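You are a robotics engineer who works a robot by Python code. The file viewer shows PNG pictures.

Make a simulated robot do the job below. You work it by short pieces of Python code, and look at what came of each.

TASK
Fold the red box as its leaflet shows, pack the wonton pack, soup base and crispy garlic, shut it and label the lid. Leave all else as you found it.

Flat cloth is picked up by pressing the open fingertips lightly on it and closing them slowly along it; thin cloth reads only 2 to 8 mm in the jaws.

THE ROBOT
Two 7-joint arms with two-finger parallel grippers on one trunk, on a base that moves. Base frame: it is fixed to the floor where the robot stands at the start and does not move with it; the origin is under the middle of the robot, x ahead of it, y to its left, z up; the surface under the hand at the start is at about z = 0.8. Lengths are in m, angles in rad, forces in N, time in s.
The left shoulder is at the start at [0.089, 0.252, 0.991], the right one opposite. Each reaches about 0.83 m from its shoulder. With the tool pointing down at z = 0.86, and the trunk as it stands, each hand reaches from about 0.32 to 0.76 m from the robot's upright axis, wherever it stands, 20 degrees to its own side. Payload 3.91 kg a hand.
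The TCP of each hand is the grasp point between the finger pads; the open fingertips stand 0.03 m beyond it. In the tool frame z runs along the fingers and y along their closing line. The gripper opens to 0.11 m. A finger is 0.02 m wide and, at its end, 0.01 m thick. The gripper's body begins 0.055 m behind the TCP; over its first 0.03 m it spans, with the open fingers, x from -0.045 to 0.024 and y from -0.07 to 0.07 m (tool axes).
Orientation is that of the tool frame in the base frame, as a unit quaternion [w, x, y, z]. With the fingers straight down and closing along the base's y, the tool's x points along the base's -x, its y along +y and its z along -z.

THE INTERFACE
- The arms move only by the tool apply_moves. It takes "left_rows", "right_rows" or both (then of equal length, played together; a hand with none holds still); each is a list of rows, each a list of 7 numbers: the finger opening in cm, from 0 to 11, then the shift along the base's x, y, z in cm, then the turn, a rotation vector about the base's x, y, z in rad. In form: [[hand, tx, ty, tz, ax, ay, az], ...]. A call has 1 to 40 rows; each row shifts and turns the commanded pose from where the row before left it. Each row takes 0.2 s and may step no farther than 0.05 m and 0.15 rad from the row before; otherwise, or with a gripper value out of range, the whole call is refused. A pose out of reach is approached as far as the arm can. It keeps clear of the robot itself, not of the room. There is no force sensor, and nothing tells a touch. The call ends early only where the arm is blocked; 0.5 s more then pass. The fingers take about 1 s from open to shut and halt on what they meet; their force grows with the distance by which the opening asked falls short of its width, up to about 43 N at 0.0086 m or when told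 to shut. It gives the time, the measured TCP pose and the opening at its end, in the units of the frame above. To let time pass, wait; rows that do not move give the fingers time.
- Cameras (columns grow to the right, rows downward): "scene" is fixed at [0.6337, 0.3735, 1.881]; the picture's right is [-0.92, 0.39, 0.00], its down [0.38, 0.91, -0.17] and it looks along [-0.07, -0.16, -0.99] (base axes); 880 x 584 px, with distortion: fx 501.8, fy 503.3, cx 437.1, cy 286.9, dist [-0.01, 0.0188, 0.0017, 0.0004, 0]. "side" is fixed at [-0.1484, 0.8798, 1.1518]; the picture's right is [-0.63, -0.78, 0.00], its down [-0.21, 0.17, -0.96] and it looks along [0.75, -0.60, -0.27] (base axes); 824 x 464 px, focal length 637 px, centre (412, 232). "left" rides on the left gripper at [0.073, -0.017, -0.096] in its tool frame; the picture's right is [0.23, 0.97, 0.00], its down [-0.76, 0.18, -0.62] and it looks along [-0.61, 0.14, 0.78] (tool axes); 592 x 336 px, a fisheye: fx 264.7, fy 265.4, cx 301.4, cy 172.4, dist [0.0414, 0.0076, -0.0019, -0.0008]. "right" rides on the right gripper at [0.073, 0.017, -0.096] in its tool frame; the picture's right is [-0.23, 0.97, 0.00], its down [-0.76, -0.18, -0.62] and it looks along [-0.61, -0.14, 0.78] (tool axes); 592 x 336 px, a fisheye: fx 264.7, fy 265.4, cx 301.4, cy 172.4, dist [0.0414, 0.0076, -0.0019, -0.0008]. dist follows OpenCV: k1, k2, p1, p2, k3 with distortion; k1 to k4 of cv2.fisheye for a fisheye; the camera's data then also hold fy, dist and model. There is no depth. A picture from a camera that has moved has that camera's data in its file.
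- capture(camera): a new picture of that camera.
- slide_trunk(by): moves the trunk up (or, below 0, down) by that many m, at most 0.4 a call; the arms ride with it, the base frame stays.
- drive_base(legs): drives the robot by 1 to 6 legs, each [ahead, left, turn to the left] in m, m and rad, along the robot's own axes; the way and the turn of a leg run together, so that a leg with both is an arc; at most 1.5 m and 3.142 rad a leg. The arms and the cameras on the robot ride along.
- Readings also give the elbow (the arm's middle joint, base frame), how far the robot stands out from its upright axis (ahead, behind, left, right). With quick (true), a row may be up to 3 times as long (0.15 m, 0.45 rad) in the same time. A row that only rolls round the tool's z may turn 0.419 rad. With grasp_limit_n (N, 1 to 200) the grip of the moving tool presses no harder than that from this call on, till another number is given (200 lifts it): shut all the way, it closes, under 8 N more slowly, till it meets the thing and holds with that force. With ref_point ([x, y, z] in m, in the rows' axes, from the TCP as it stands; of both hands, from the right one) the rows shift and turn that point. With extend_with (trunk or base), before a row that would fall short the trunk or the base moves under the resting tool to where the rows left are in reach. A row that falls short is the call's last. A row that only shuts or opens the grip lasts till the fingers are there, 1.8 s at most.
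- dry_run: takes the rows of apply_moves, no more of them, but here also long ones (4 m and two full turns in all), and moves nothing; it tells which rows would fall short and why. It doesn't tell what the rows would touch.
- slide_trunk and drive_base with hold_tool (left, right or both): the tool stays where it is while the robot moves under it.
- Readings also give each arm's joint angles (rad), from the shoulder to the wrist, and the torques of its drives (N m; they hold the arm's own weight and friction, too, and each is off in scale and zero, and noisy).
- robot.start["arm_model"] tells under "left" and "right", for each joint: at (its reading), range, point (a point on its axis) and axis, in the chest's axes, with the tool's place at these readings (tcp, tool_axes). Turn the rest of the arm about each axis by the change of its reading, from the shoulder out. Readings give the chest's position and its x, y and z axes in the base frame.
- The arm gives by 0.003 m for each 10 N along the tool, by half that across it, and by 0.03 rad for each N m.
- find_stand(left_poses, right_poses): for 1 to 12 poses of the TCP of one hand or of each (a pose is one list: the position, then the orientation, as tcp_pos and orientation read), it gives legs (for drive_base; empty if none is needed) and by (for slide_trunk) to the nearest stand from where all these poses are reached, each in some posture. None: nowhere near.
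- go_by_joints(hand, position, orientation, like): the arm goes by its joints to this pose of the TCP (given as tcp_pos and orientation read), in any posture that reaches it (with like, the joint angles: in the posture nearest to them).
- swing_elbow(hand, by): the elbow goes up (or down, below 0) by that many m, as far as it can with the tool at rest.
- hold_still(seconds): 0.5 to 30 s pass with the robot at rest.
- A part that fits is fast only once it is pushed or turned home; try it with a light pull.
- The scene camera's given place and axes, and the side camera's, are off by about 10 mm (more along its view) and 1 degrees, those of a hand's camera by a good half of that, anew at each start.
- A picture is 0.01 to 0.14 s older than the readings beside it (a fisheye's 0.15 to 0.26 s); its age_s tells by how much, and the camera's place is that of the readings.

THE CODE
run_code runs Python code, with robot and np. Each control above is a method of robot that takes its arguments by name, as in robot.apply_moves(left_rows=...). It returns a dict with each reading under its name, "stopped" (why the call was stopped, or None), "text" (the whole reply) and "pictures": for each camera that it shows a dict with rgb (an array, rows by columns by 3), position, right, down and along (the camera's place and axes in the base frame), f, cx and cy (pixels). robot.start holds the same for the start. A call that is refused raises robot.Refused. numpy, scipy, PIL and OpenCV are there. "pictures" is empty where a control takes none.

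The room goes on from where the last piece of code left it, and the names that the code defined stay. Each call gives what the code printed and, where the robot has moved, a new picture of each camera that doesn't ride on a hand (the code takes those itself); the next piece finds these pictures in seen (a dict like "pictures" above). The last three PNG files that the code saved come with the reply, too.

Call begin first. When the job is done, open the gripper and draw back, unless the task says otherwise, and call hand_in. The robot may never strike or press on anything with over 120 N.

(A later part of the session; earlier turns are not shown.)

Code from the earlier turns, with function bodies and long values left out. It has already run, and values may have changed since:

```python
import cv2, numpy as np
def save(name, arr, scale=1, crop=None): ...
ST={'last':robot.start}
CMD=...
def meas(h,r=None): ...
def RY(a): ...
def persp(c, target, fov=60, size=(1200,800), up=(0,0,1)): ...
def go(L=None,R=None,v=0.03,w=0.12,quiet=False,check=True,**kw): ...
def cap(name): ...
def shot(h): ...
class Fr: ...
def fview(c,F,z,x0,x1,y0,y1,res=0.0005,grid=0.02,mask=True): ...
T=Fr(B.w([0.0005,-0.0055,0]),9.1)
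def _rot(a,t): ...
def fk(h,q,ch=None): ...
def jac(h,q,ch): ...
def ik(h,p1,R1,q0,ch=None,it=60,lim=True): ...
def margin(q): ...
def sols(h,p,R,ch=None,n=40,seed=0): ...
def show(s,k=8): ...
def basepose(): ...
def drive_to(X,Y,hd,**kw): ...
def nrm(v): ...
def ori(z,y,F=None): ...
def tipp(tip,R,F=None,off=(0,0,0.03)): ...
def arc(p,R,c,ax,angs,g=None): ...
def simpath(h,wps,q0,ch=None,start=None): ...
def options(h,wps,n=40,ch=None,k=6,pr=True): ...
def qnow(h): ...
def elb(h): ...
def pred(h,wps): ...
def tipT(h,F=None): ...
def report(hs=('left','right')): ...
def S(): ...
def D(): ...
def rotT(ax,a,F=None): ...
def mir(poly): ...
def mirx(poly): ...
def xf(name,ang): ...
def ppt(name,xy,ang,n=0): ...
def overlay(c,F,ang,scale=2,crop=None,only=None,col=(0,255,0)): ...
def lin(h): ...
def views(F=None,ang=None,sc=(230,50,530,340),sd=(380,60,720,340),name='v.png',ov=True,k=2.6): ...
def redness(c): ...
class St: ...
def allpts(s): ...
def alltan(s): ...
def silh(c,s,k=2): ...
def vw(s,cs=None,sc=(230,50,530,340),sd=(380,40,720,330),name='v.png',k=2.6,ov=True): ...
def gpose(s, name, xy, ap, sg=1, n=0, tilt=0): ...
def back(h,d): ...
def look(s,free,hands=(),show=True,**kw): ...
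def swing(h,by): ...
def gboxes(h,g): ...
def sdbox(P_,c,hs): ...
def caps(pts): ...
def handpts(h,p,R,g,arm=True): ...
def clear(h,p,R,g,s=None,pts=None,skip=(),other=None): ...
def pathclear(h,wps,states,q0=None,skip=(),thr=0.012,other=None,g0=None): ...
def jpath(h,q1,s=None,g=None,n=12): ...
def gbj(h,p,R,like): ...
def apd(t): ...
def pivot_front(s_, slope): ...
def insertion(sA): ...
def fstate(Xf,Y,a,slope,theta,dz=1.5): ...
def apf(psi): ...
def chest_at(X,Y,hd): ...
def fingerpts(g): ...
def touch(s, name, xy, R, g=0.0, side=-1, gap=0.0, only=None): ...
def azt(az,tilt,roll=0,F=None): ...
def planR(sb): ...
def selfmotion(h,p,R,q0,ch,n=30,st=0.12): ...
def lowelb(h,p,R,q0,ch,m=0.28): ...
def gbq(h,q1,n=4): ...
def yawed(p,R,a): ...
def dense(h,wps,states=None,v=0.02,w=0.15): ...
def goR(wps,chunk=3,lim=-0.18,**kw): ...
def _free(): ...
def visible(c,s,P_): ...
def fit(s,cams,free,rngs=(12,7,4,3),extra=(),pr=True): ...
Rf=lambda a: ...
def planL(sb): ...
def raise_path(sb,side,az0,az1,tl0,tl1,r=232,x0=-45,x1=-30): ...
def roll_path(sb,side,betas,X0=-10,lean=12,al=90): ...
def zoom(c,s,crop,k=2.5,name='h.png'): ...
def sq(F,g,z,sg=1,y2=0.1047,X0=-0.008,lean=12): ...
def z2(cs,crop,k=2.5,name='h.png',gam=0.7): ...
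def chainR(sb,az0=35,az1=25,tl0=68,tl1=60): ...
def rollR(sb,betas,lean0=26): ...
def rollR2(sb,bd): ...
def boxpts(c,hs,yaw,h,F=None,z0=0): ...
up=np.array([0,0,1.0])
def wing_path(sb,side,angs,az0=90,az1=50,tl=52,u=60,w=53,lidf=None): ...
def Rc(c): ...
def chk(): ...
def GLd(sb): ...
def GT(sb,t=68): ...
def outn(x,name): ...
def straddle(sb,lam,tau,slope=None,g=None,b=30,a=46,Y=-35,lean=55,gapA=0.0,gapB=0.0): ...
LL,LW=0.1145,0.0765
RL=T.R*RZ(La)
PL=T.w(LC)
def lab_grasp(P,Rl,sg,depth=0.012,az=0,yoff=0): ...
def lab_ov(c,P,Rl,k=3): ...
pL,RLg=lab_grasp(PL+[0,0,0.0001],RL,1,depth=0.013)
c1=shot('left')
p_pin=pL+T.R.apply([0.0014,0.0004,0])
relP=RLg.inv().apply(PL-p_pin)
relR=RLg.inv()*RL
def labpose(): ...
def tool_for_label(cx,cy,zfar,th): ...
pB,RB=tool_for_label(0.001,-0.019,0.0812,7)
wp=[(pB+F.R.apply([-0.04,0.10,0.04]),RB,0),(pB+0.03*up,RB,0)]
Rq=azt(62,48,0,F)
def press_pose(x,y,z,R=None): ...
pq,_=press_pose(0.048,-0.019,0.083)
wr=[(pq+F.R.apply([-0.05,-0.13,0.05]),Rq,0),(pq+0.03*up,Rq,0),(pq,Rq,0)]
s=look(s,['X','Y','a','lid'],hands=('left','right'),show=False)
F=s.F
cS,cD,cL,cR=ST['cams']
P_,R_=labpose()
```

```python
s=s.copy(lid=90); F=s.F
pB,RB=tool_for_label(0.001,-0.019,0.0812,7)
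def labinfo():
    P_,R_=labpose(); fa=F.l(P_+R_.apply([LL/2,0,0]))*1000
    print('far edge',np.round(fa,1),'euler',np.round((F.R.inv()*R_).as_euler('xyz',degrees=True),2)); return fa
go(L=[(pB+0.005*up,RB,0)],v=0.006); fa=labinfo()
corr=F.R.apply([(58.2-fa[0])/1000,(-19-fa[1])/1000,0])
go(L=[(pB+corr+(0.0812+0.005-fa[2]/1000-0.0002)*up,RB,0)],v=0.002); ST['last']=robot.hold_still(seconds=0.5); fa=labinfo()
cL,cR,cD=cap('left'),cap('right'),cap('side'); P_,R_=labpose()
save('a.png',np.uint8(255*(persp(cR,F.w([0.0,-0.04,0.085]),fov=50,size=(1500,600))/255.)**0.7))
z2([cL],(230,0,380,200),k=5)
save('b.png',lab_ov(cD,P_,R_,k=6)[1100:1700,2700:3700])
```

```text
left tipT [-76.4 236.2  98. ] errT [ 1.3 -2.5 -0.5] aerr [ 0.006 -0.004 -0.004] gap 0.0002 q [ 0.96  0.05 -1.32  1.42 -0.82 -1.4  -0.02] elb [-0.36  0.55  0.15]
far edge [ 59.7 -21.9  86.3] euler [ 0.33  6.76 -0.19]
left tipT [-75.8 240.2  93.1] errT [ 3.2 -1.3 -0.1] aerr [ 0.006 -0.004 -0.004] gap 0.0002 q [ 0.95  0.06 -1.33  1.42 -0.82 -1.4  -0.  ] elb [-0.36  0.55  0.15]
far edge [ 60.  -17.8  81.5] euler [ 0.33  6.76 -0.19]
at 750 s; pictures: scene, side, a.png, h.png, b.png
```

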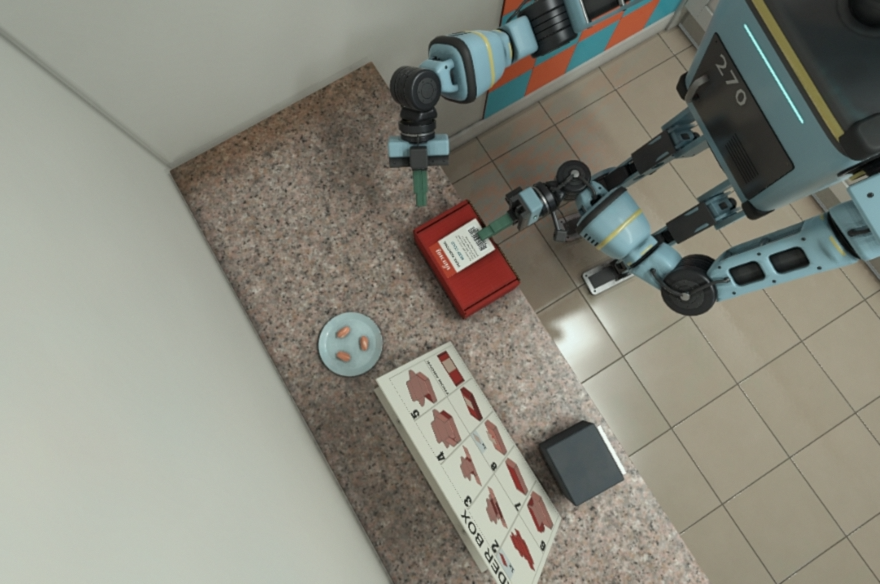

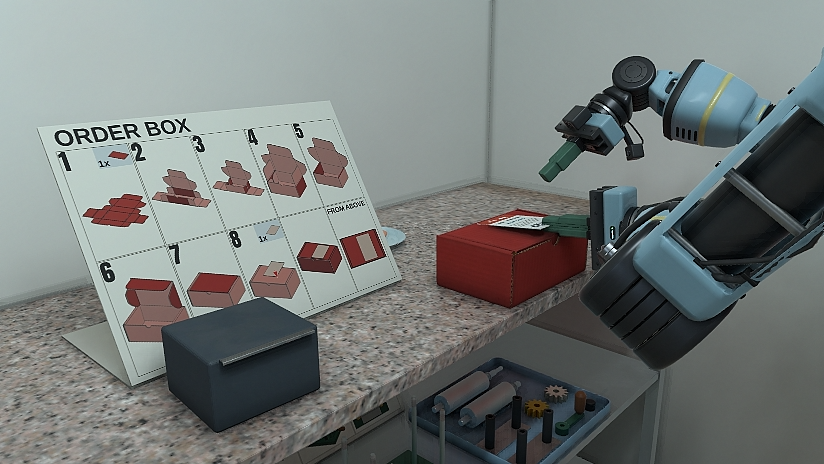

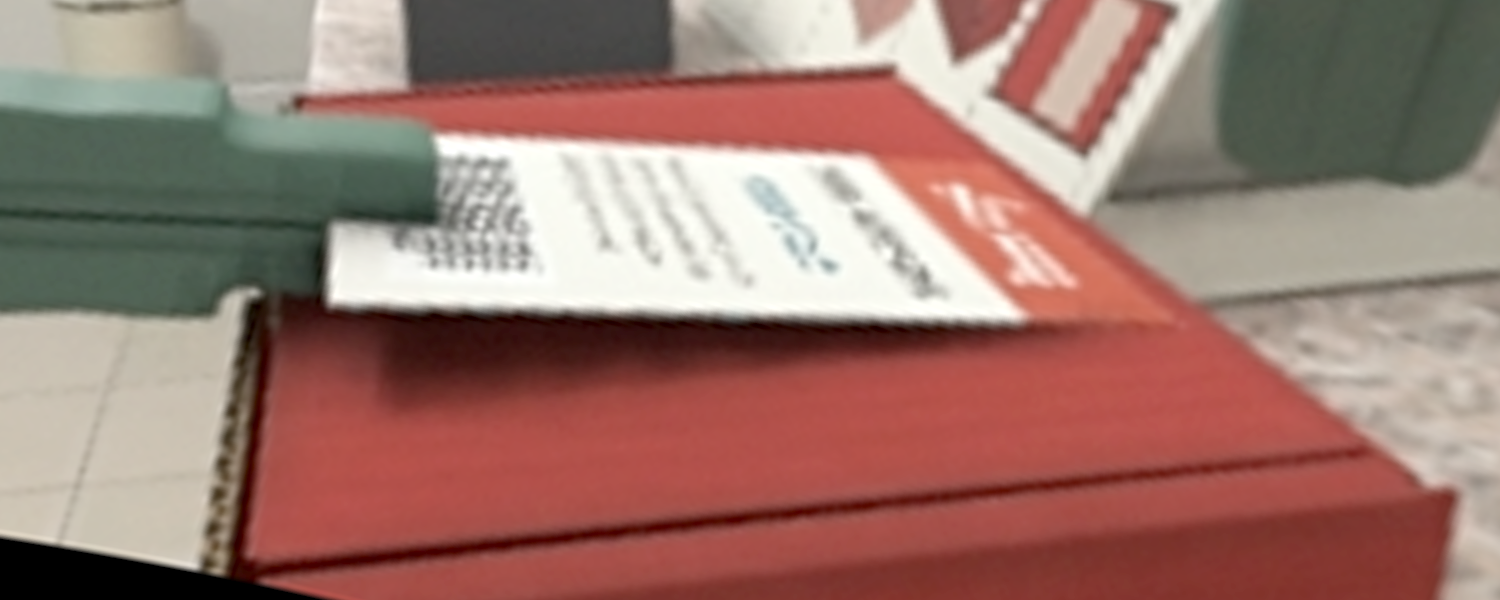

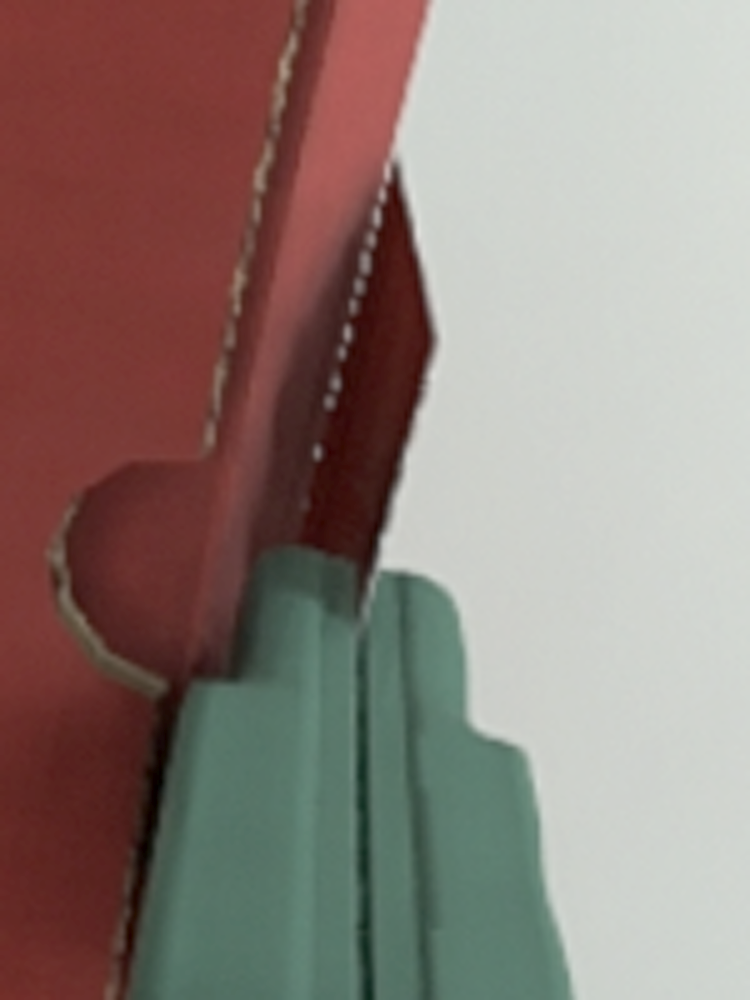

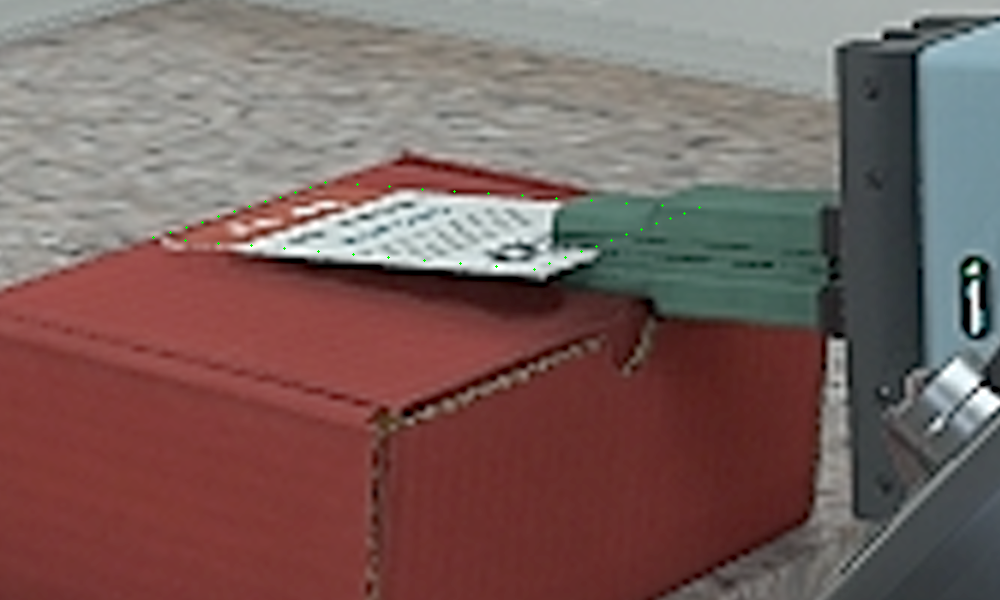

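```python
ST['last']=robot.hold_still(seconds=0.5)
cs=cap('scene'); cd=cap('side'); cl=cap('left'); cr_=cap('right')
P_,Rl_=labpose(); labinfo()
report()
save('a.png',fview(cs,F,0.081,-0.14,0.14,-0.18,0.18,res=0.0004))
save('b.png',np.hstack([cv2.resize(cl['rgb'],None,fx=1.5,fy=1.5),cv2.resize(cr_['rgb'],None,fx=1.5,fy=1.5)]))
save('c.png',cv2.resize(cd['rgb'],None,fx=2,fy=2))
print(s.d)
```

```text
far edge [ 60.  -17.8  81.5] euler [ 0.33  6.76 -0.19]
left tipT [-75.9 240.2  93.2] errT [ 3.1 -1.3 -0. ] aerr [ 0.006 -0.004 -0.004] gap 0.0002 q [ 0.95  0.06 -1.33  1.42 -0.82 -1.4  -0.  ] elb [-0.36  0.55  0.15]
right tipT [ -6.2 130.3 133.8] errT [ 1.  -2.  -1.5] aerr [-0.001  0.002 -0.   ] gap 0.0001 q [ 1.19  0.25 -0.42  1.07  1.18 -1.35 -0.96] elb [-0.39 -0.01  0.22]
{'X': np.float64(-36.144724501574906), 'Y': np.float64(256.24114191832075), 'a': np.float64(-1.3071480248623124), 'z': 0, 'rx': 0, 'ry': 0, 'front': 89, 'back': 89.8, 'earFL': np.float64(88.60467463632811), 'earFR': np.float64(87.00050826610924), 'earBL': np.float64(87.80131965054474), 'earBR': np.float64(91.5018140135726), 'lid': 90, 'wingL': 93, 'wingR': 90.5, 'tuck': 89, 'outL': 90, 'topL': 90, 'inL': 90, 'outR': 90, 'topR': 90, 'inR': 90}
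at 750 s; pictures: scene, side, a.png, b.png, c.png
```

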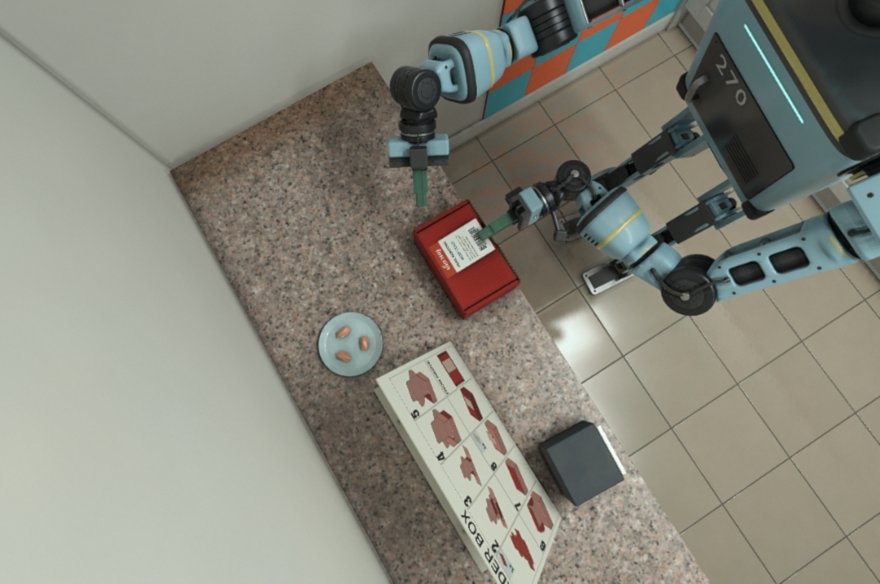

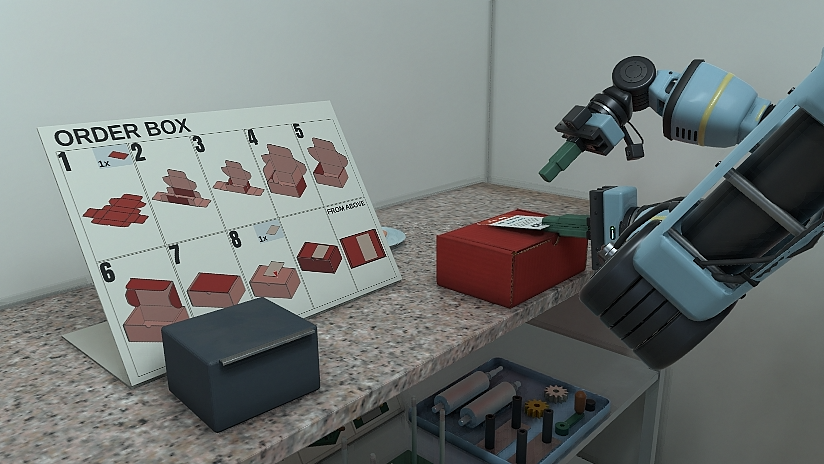

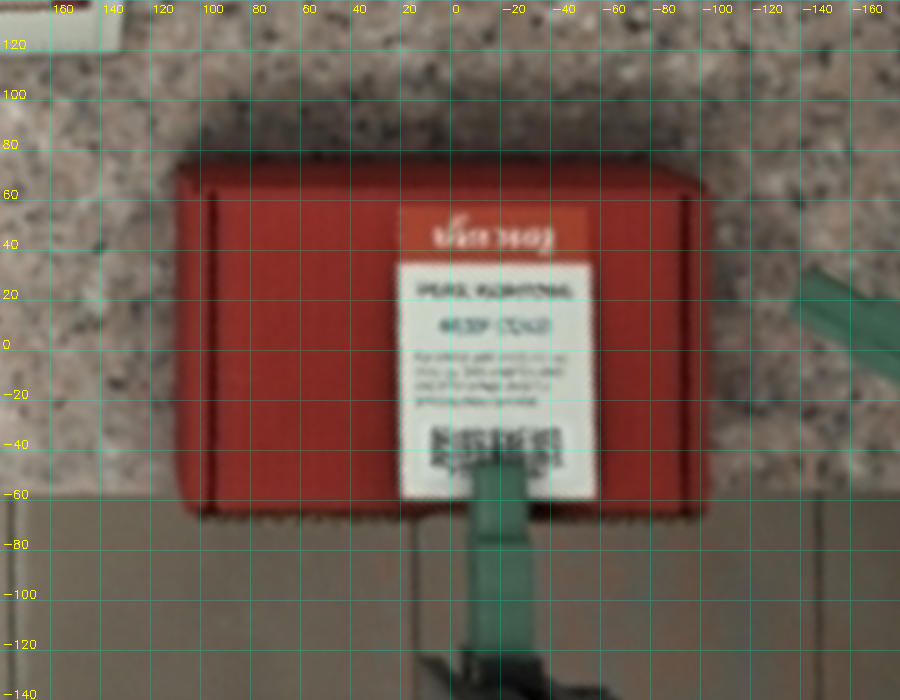

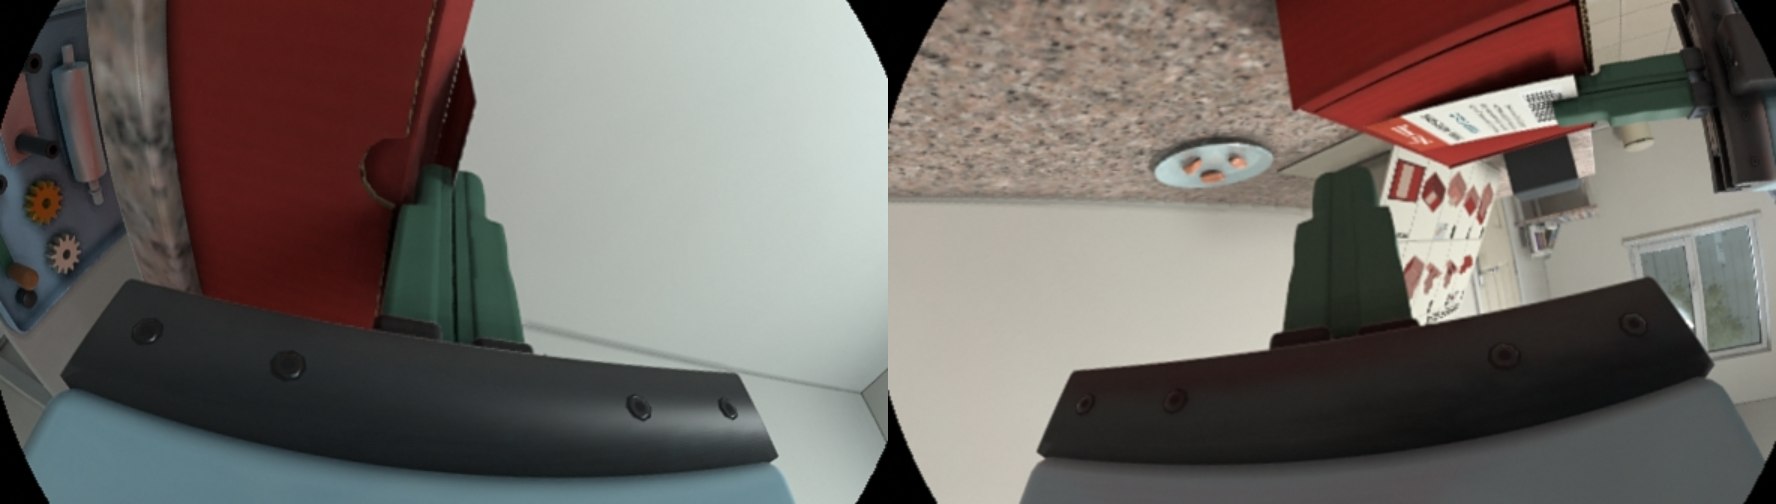

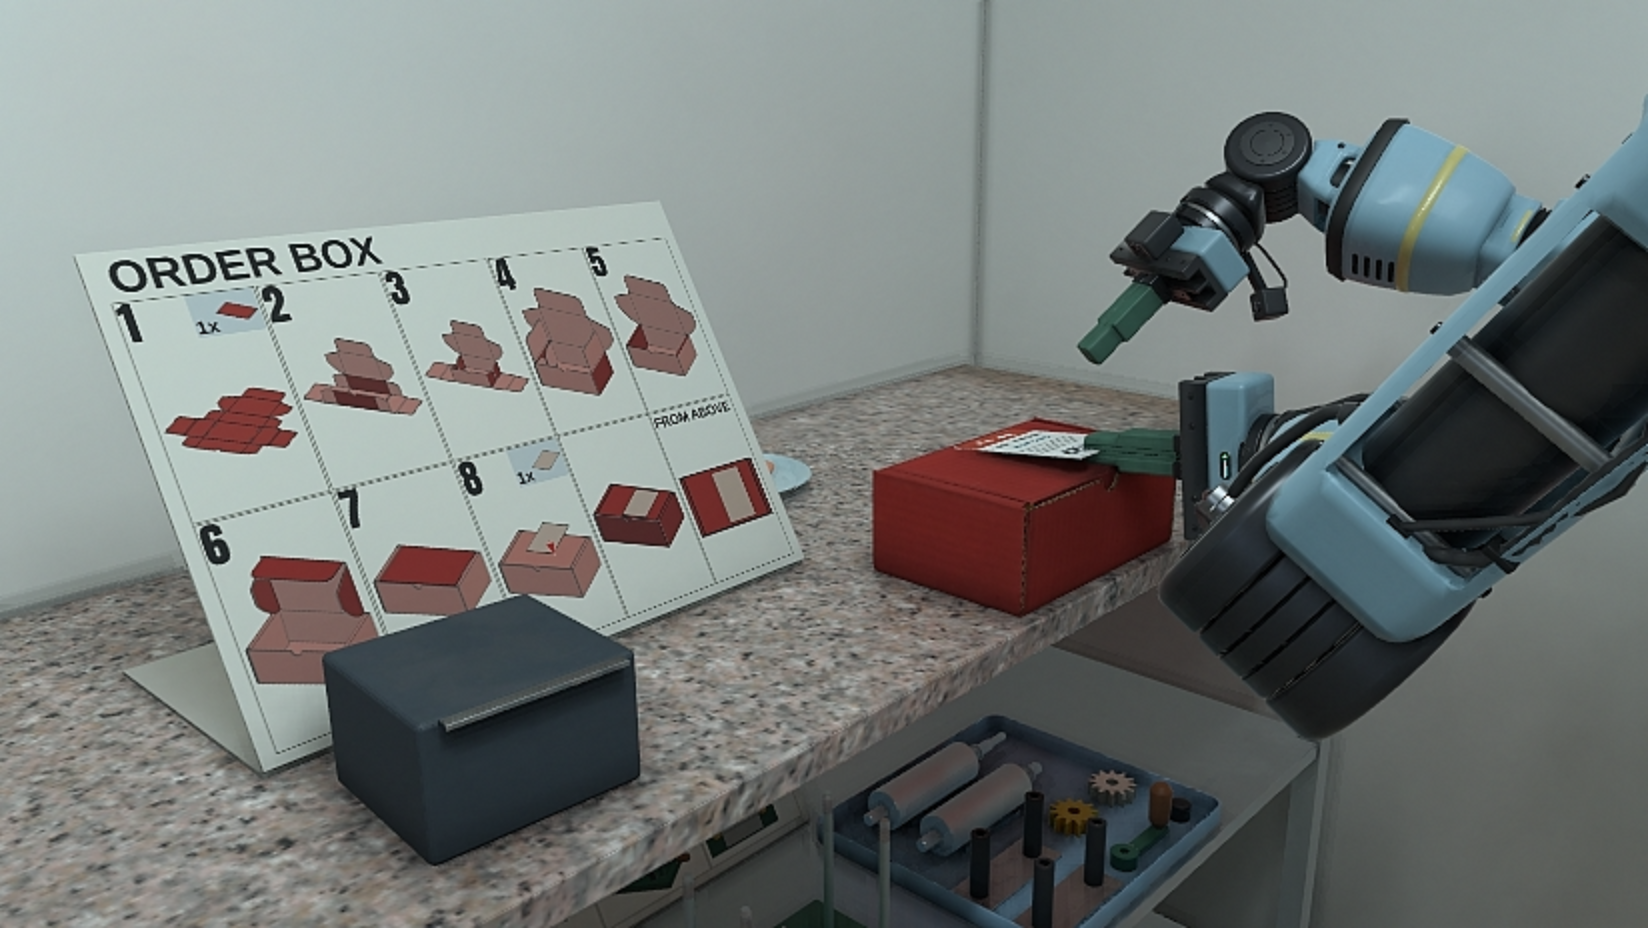

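```python
pq,_=press_pose(0.050,-0.019,0.083)
goR([(pq+0.03*up,Rq,0),(pq+0.006*up,Rq,0)],v=0.015,w=0.1)
ST['last']=robot.hold_still(seconds=0.5)
cs=cap('scene'); cd=cap('side'); cr_=cap('right')
def edgez():
    pm,Rm=meas('right'); return F.l(pm+Rm.apply([0.01,0,0.03]))*1000
print(edgez())
save('a.png',fview(cs,F,0.081,-0.14,0.14,-0.18,0.18,res=0.0004))
save('b.png',cv2.resize(cr_['rgb'],None,fx=2.5,fy=2.5,interpolation=cv2.INTER_CUBIC))
save('c.png',cv2.resize(cd['rgb'][160:320,420:640],None,fx=6,fy=6,interpolation=cv2.INTER_CUBIC))
```

```text
right tipT [ 16.6 240.4  94.9] errT [-0.1 -1.5 -1.4] aerr [-0.001  0.002 -0.   ] gap 0.0001 q [ 1.22  0.03 -0.5   0.87  1.07 -1.17 -0.96] elb [-0.37  0.05  0.23]
[ 49.89000064 -20.40828802  87.63163392]
at 753 s; pictures: scene, side, a.png, b.png, c.png
```

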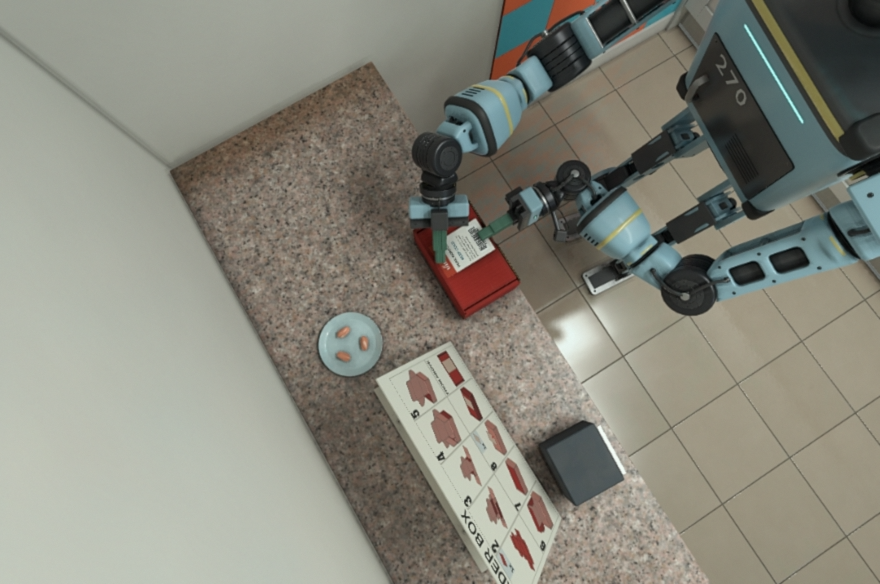

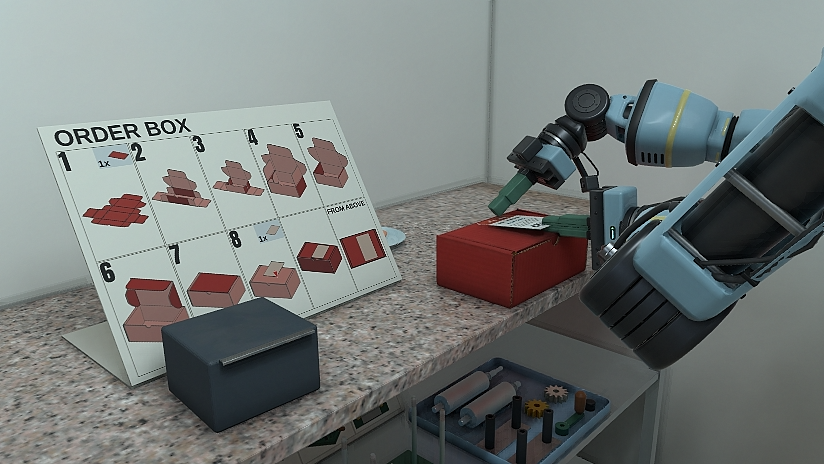

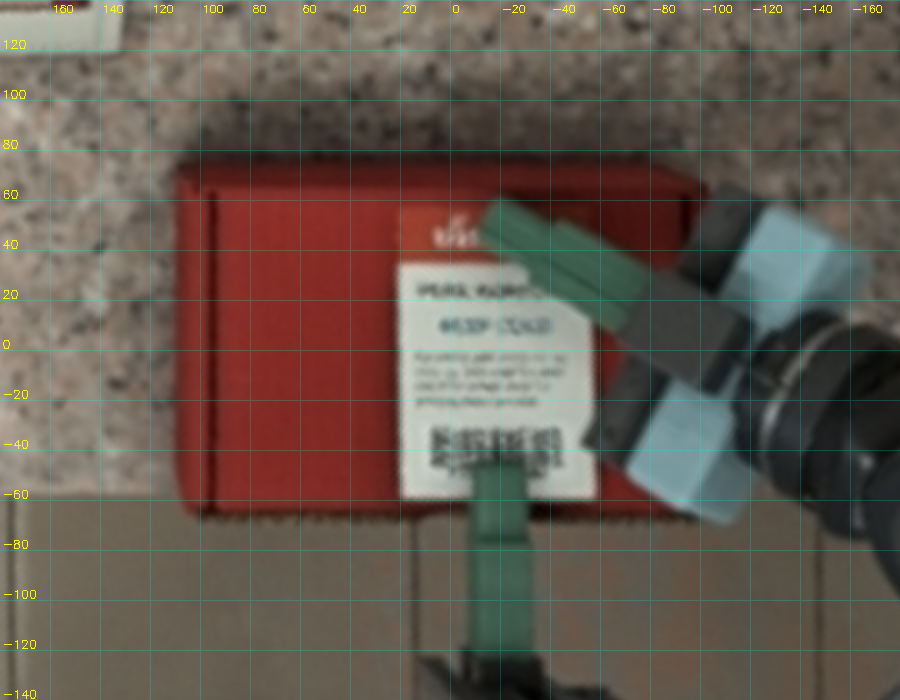

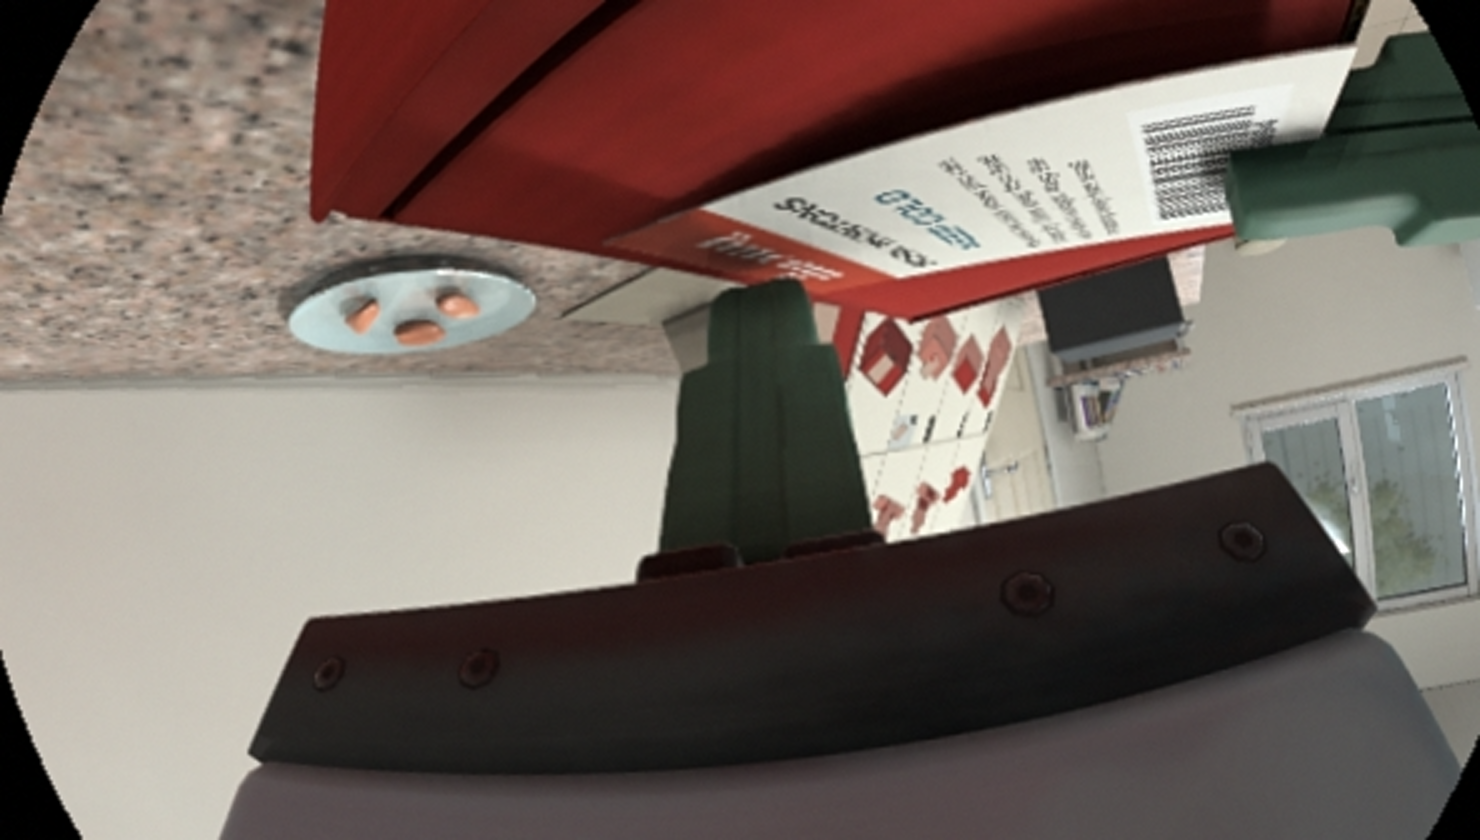

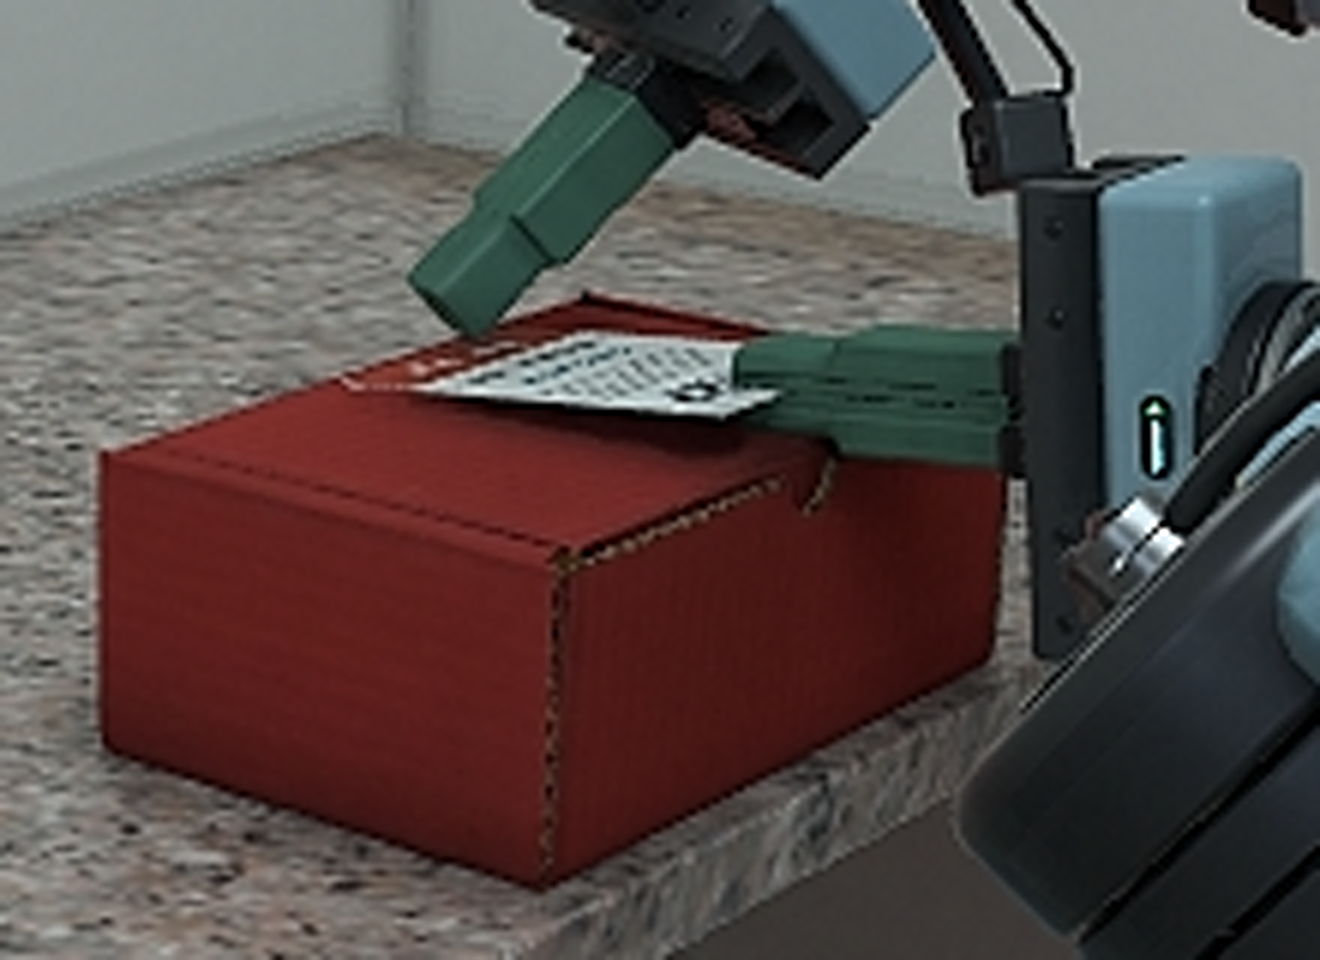

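```python
for z in (0.086,0.084,0.0825,0.081):
    p_,_=press_pose(0.047,-0.018,z)
    go(R=[(p_,Rq,0)],v=0.003,quiet=True)
    ST['last']=robot.hold_still(seconds=0.5)
    pm,Rm=meas('right')
    print(z,np.round(edgez(),1),'err',np.round(F.R.inv().apply(pm-CMD['right']['p'])*1000,1),'aerr',np.round(F.R.inv().apply((Rm*CMD['right']['R'].inv()).as_rotvec()),3),np.round(ST['last']['right_joint torques'],1) if 'right_joint torques' in ST['last'] else [k for k in ST['last'] if 'torq' in k])
    labinfo()
cs=cap('scene'); cd=cap('side'); cr_=cap('right')
save('a.png',fview(cs,F,0.081,-0.14,0.14,-0.18,0.18,res=0.0004))
save('b.png',cv2.resize(cr_['rgb'],None,fx=2.5,fy=2.5,interpolation=cv2.INTER_CUBIC))
save('c.png',cv2.resize(cd['rgb'][160:320,420:640],None,fx=6,fy=6,interpolation=cv2.INTER_CUBIC))
```

```text
0.086 [ 45.5 -18.8  84.6] err [-1.5 -0.8 -1.3] aerr [-0.001  0.002 -0.   ] [29.2 -2.8  3.5  6.   0.4  0.3  0.3]
far edge [ 59.9 -17.9  81.6] euler [ 0.33  6.76 -0.19]
0.084 [ 47.  -19.8  83.4] err [ 0.1 -1.8 -0.5] aerr [-0.001  0.002 -0.   ] [27.  -2.3  3.2  5.5  0.2  0.1  0.3]
far edge [ 59.9 -17.9  81.2] euler [ 0.23  6.88 -0.2 ]
0.0825 [ 47.2 -19.8  83.3] err [ 0.1 -1.8  0.8] aerr [ 0.002 -0.001 -0.002] [25.7 -2.3  2.6  4.8  0.   0.   0.2]
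far edge [ 59.8 -17.8  81.3] euler [ 0.1   6.77 -0.2 ]
0.081 [ 47.2 -19.8  83.3] err [ 0.1 -1.8  2.3] aerr [ 0.002 -0.001 -0.002] [25.1 -2.2  2.5  4.4  0.   0.1  0.3]
far edge [ 59.8 -17.5  81.4] euler [ 0.23  6.76 -0.08]
at 757 s; pictures: scene, side, a.png, b.png, c.png
```

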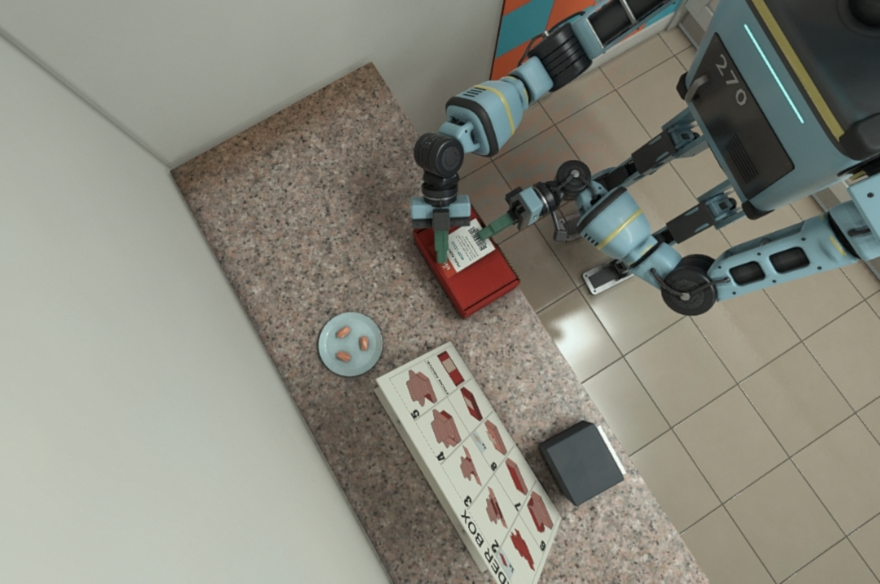

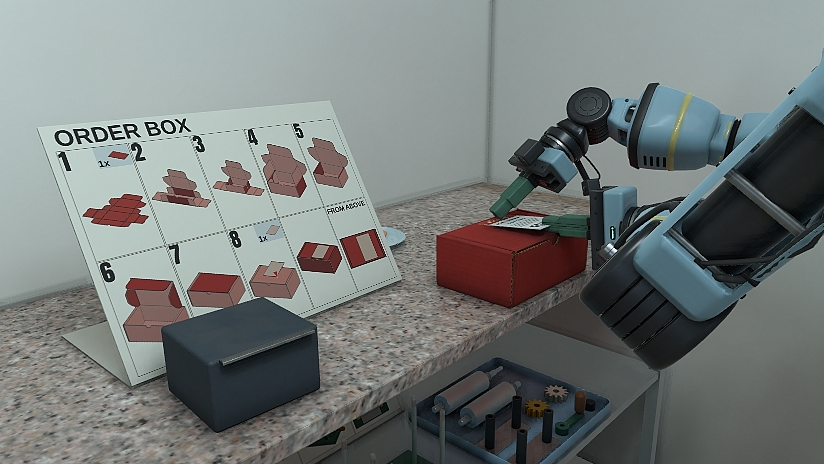

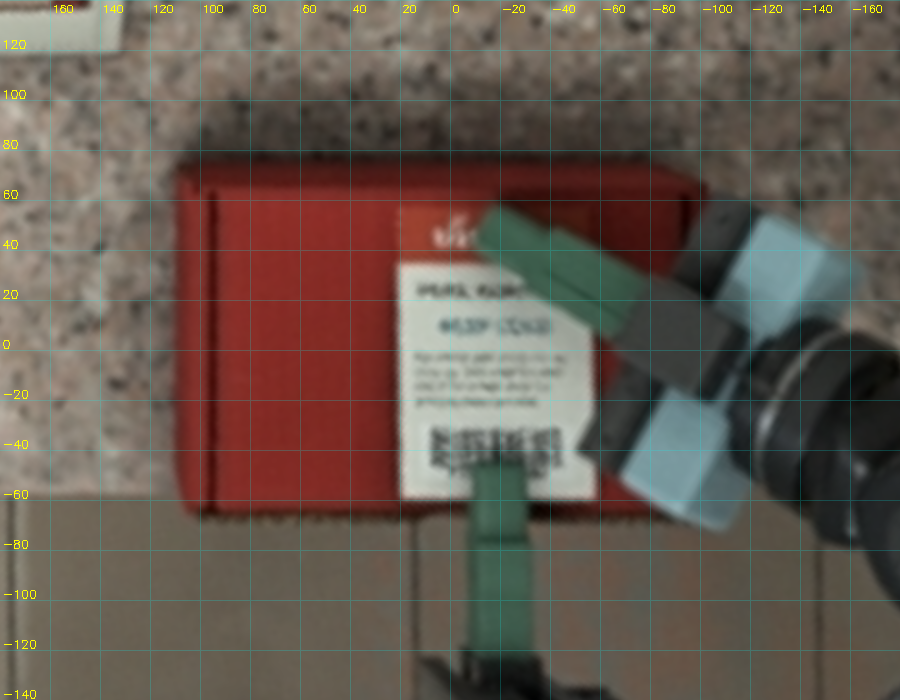

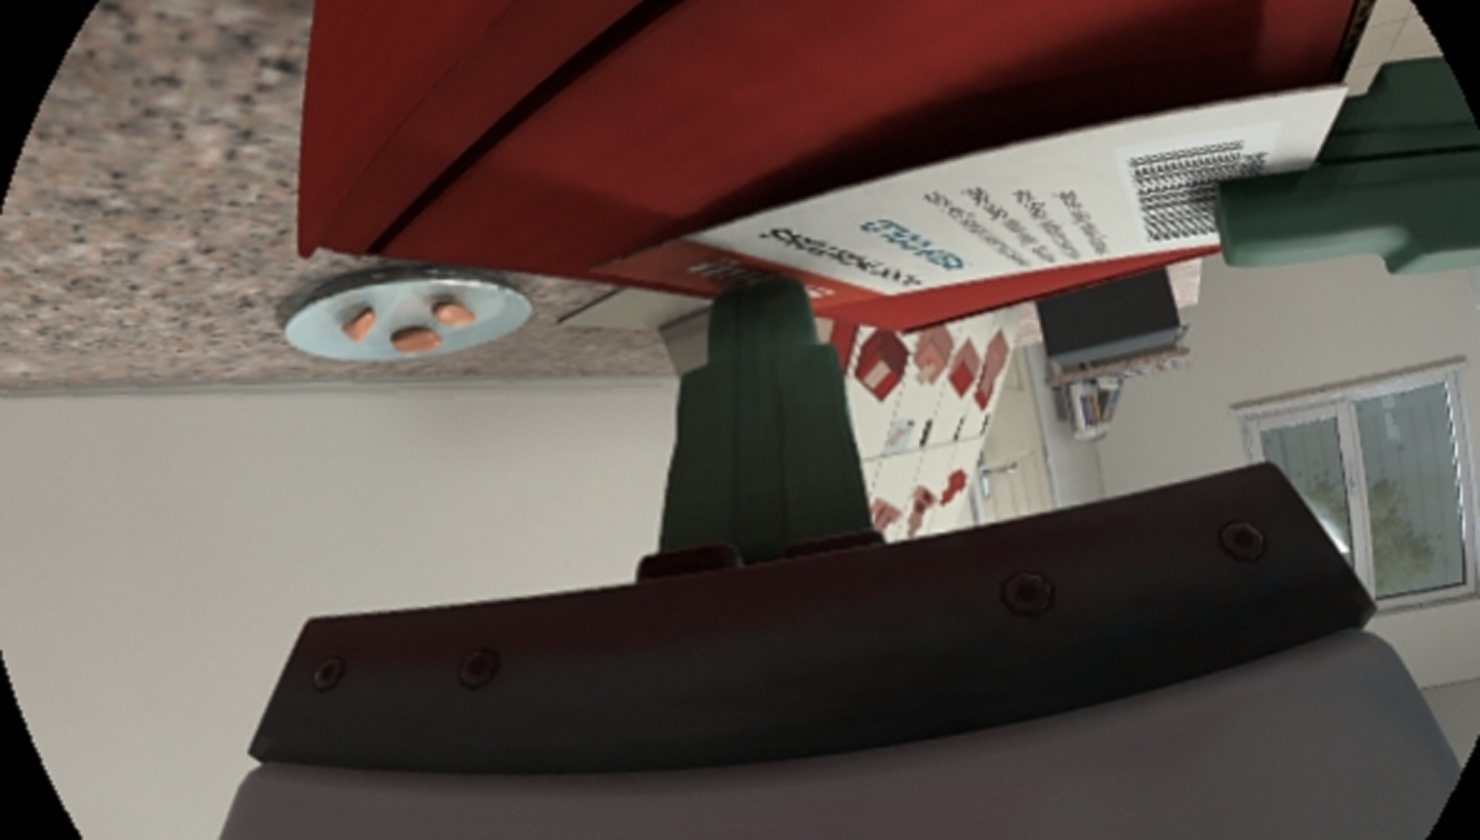

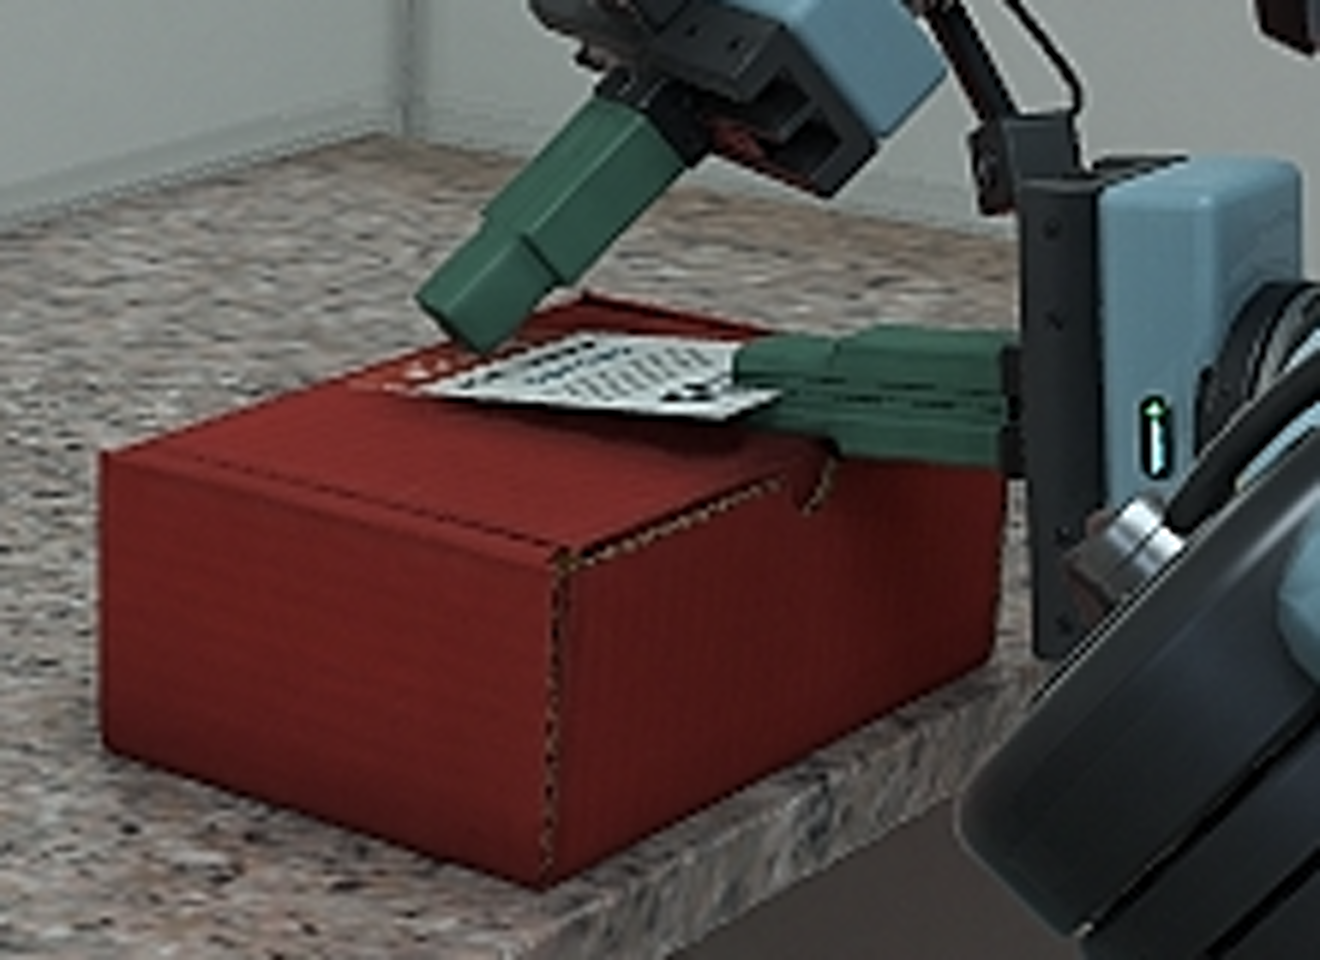

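```python
pL,RL=CMD['left']['p'].copy(),CMD['left']['R']
print('tool z in F',np.round(F.R.inv().apply(RL.apply([0,0,1])),3))
go(L=[(pL+0.0015*up,RL,0.5)],v=0.002)
ST['last']=robot.hold_still(seconds=0.8); report()
zt=RL.apply([0,0,1])
go(L=[(pL+0.0015*up-0.025*zt,RL,0.5)],v=0.003)
ST['last']=robot.hold_still(seconds=0.5); report(); print(edgez())
cs=cap('scene'); cd=cap('side'); cr_=cap('right')
save('a.png',fview(cs,F,0.081,-0.14,0.14,-0.18,0.18,res=0.0004))
save('b.png',cv2.resize(cr_['rgb'],None,fx=2.5,fy=2.5,interpolation=cv2.INTER_CUBIC))
save('c.png',cv2.resize(cd['rgb'][160:320,420:640],None,fx=6,fy=6,interpolation=cv2.INTER_CUBIC))
```

```text
tool z in F [ 0.993 -0.    -0.122]
left tipT [-78.5 241.2  94.8] errT [ 0.6 -0.4  0.1] aerr [ 0.002 -0.004 -0.004] gap 0.0041 q [ 0.95  0.06 -1.33  1.43 -0.82 -1.4  -0.01] elb [-0.36  0.55  0.15]
left tipT [-78.5 241.3  94.8] errT [ 0.6 -0.3  0.1] aerr [ 0.002 -0.004 -0.004] gap 0.0041 q [ 0.95  0.06 -1.33  1.43 -0.82 -1.4  -0.01] elb [-0.36  0.55  0.15]
right tipT [ 13.  242.2  90. ] errT [-0.8 -0.8  1.6] aerr [ 0.002 -0.001 -0.002] gap 0.0001 q [ 1.2   0.04 -0.5   0.89  1.07 -1.17 -0.96] elb [-0.37  0.05  0.22]
left tipT [-103.6  241.6   98.1] errT [ 0.3 -0.5  0.3] aerr [ 0.002 -0.004 -0.004] gap 0.004 q [ 0.92  0.07 -1.36  1.5  -0.84 -1.46 -0.03] elb [-0.37  0.55  0.14]
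left tipT [-103.4  241.8   97.9] errT [ 0.5 -0.4  0.1] aerr [ 0.004 -0.004 -0.002] gap 0.004 q [ 0.92  0.07 -1.36  1.49 -0.84 -1.46 -0.02] elb [-0.37  0.55  0.14]
right tipT [ 13.3 242.   89.4] errT [-0.3 -1.   1. ] aerr [-0.001  0.001  0.002] gap 0.0001 q [ 1.2   0.03 -0.5   0.88  1.07 -1.16 -0.96] elb [-0.37  0.05  0.23]
[ 46.63860499 -19.04668965  81.93478306]
at 761 s; pictures: scene, side, a.png, b.png, c.png
```

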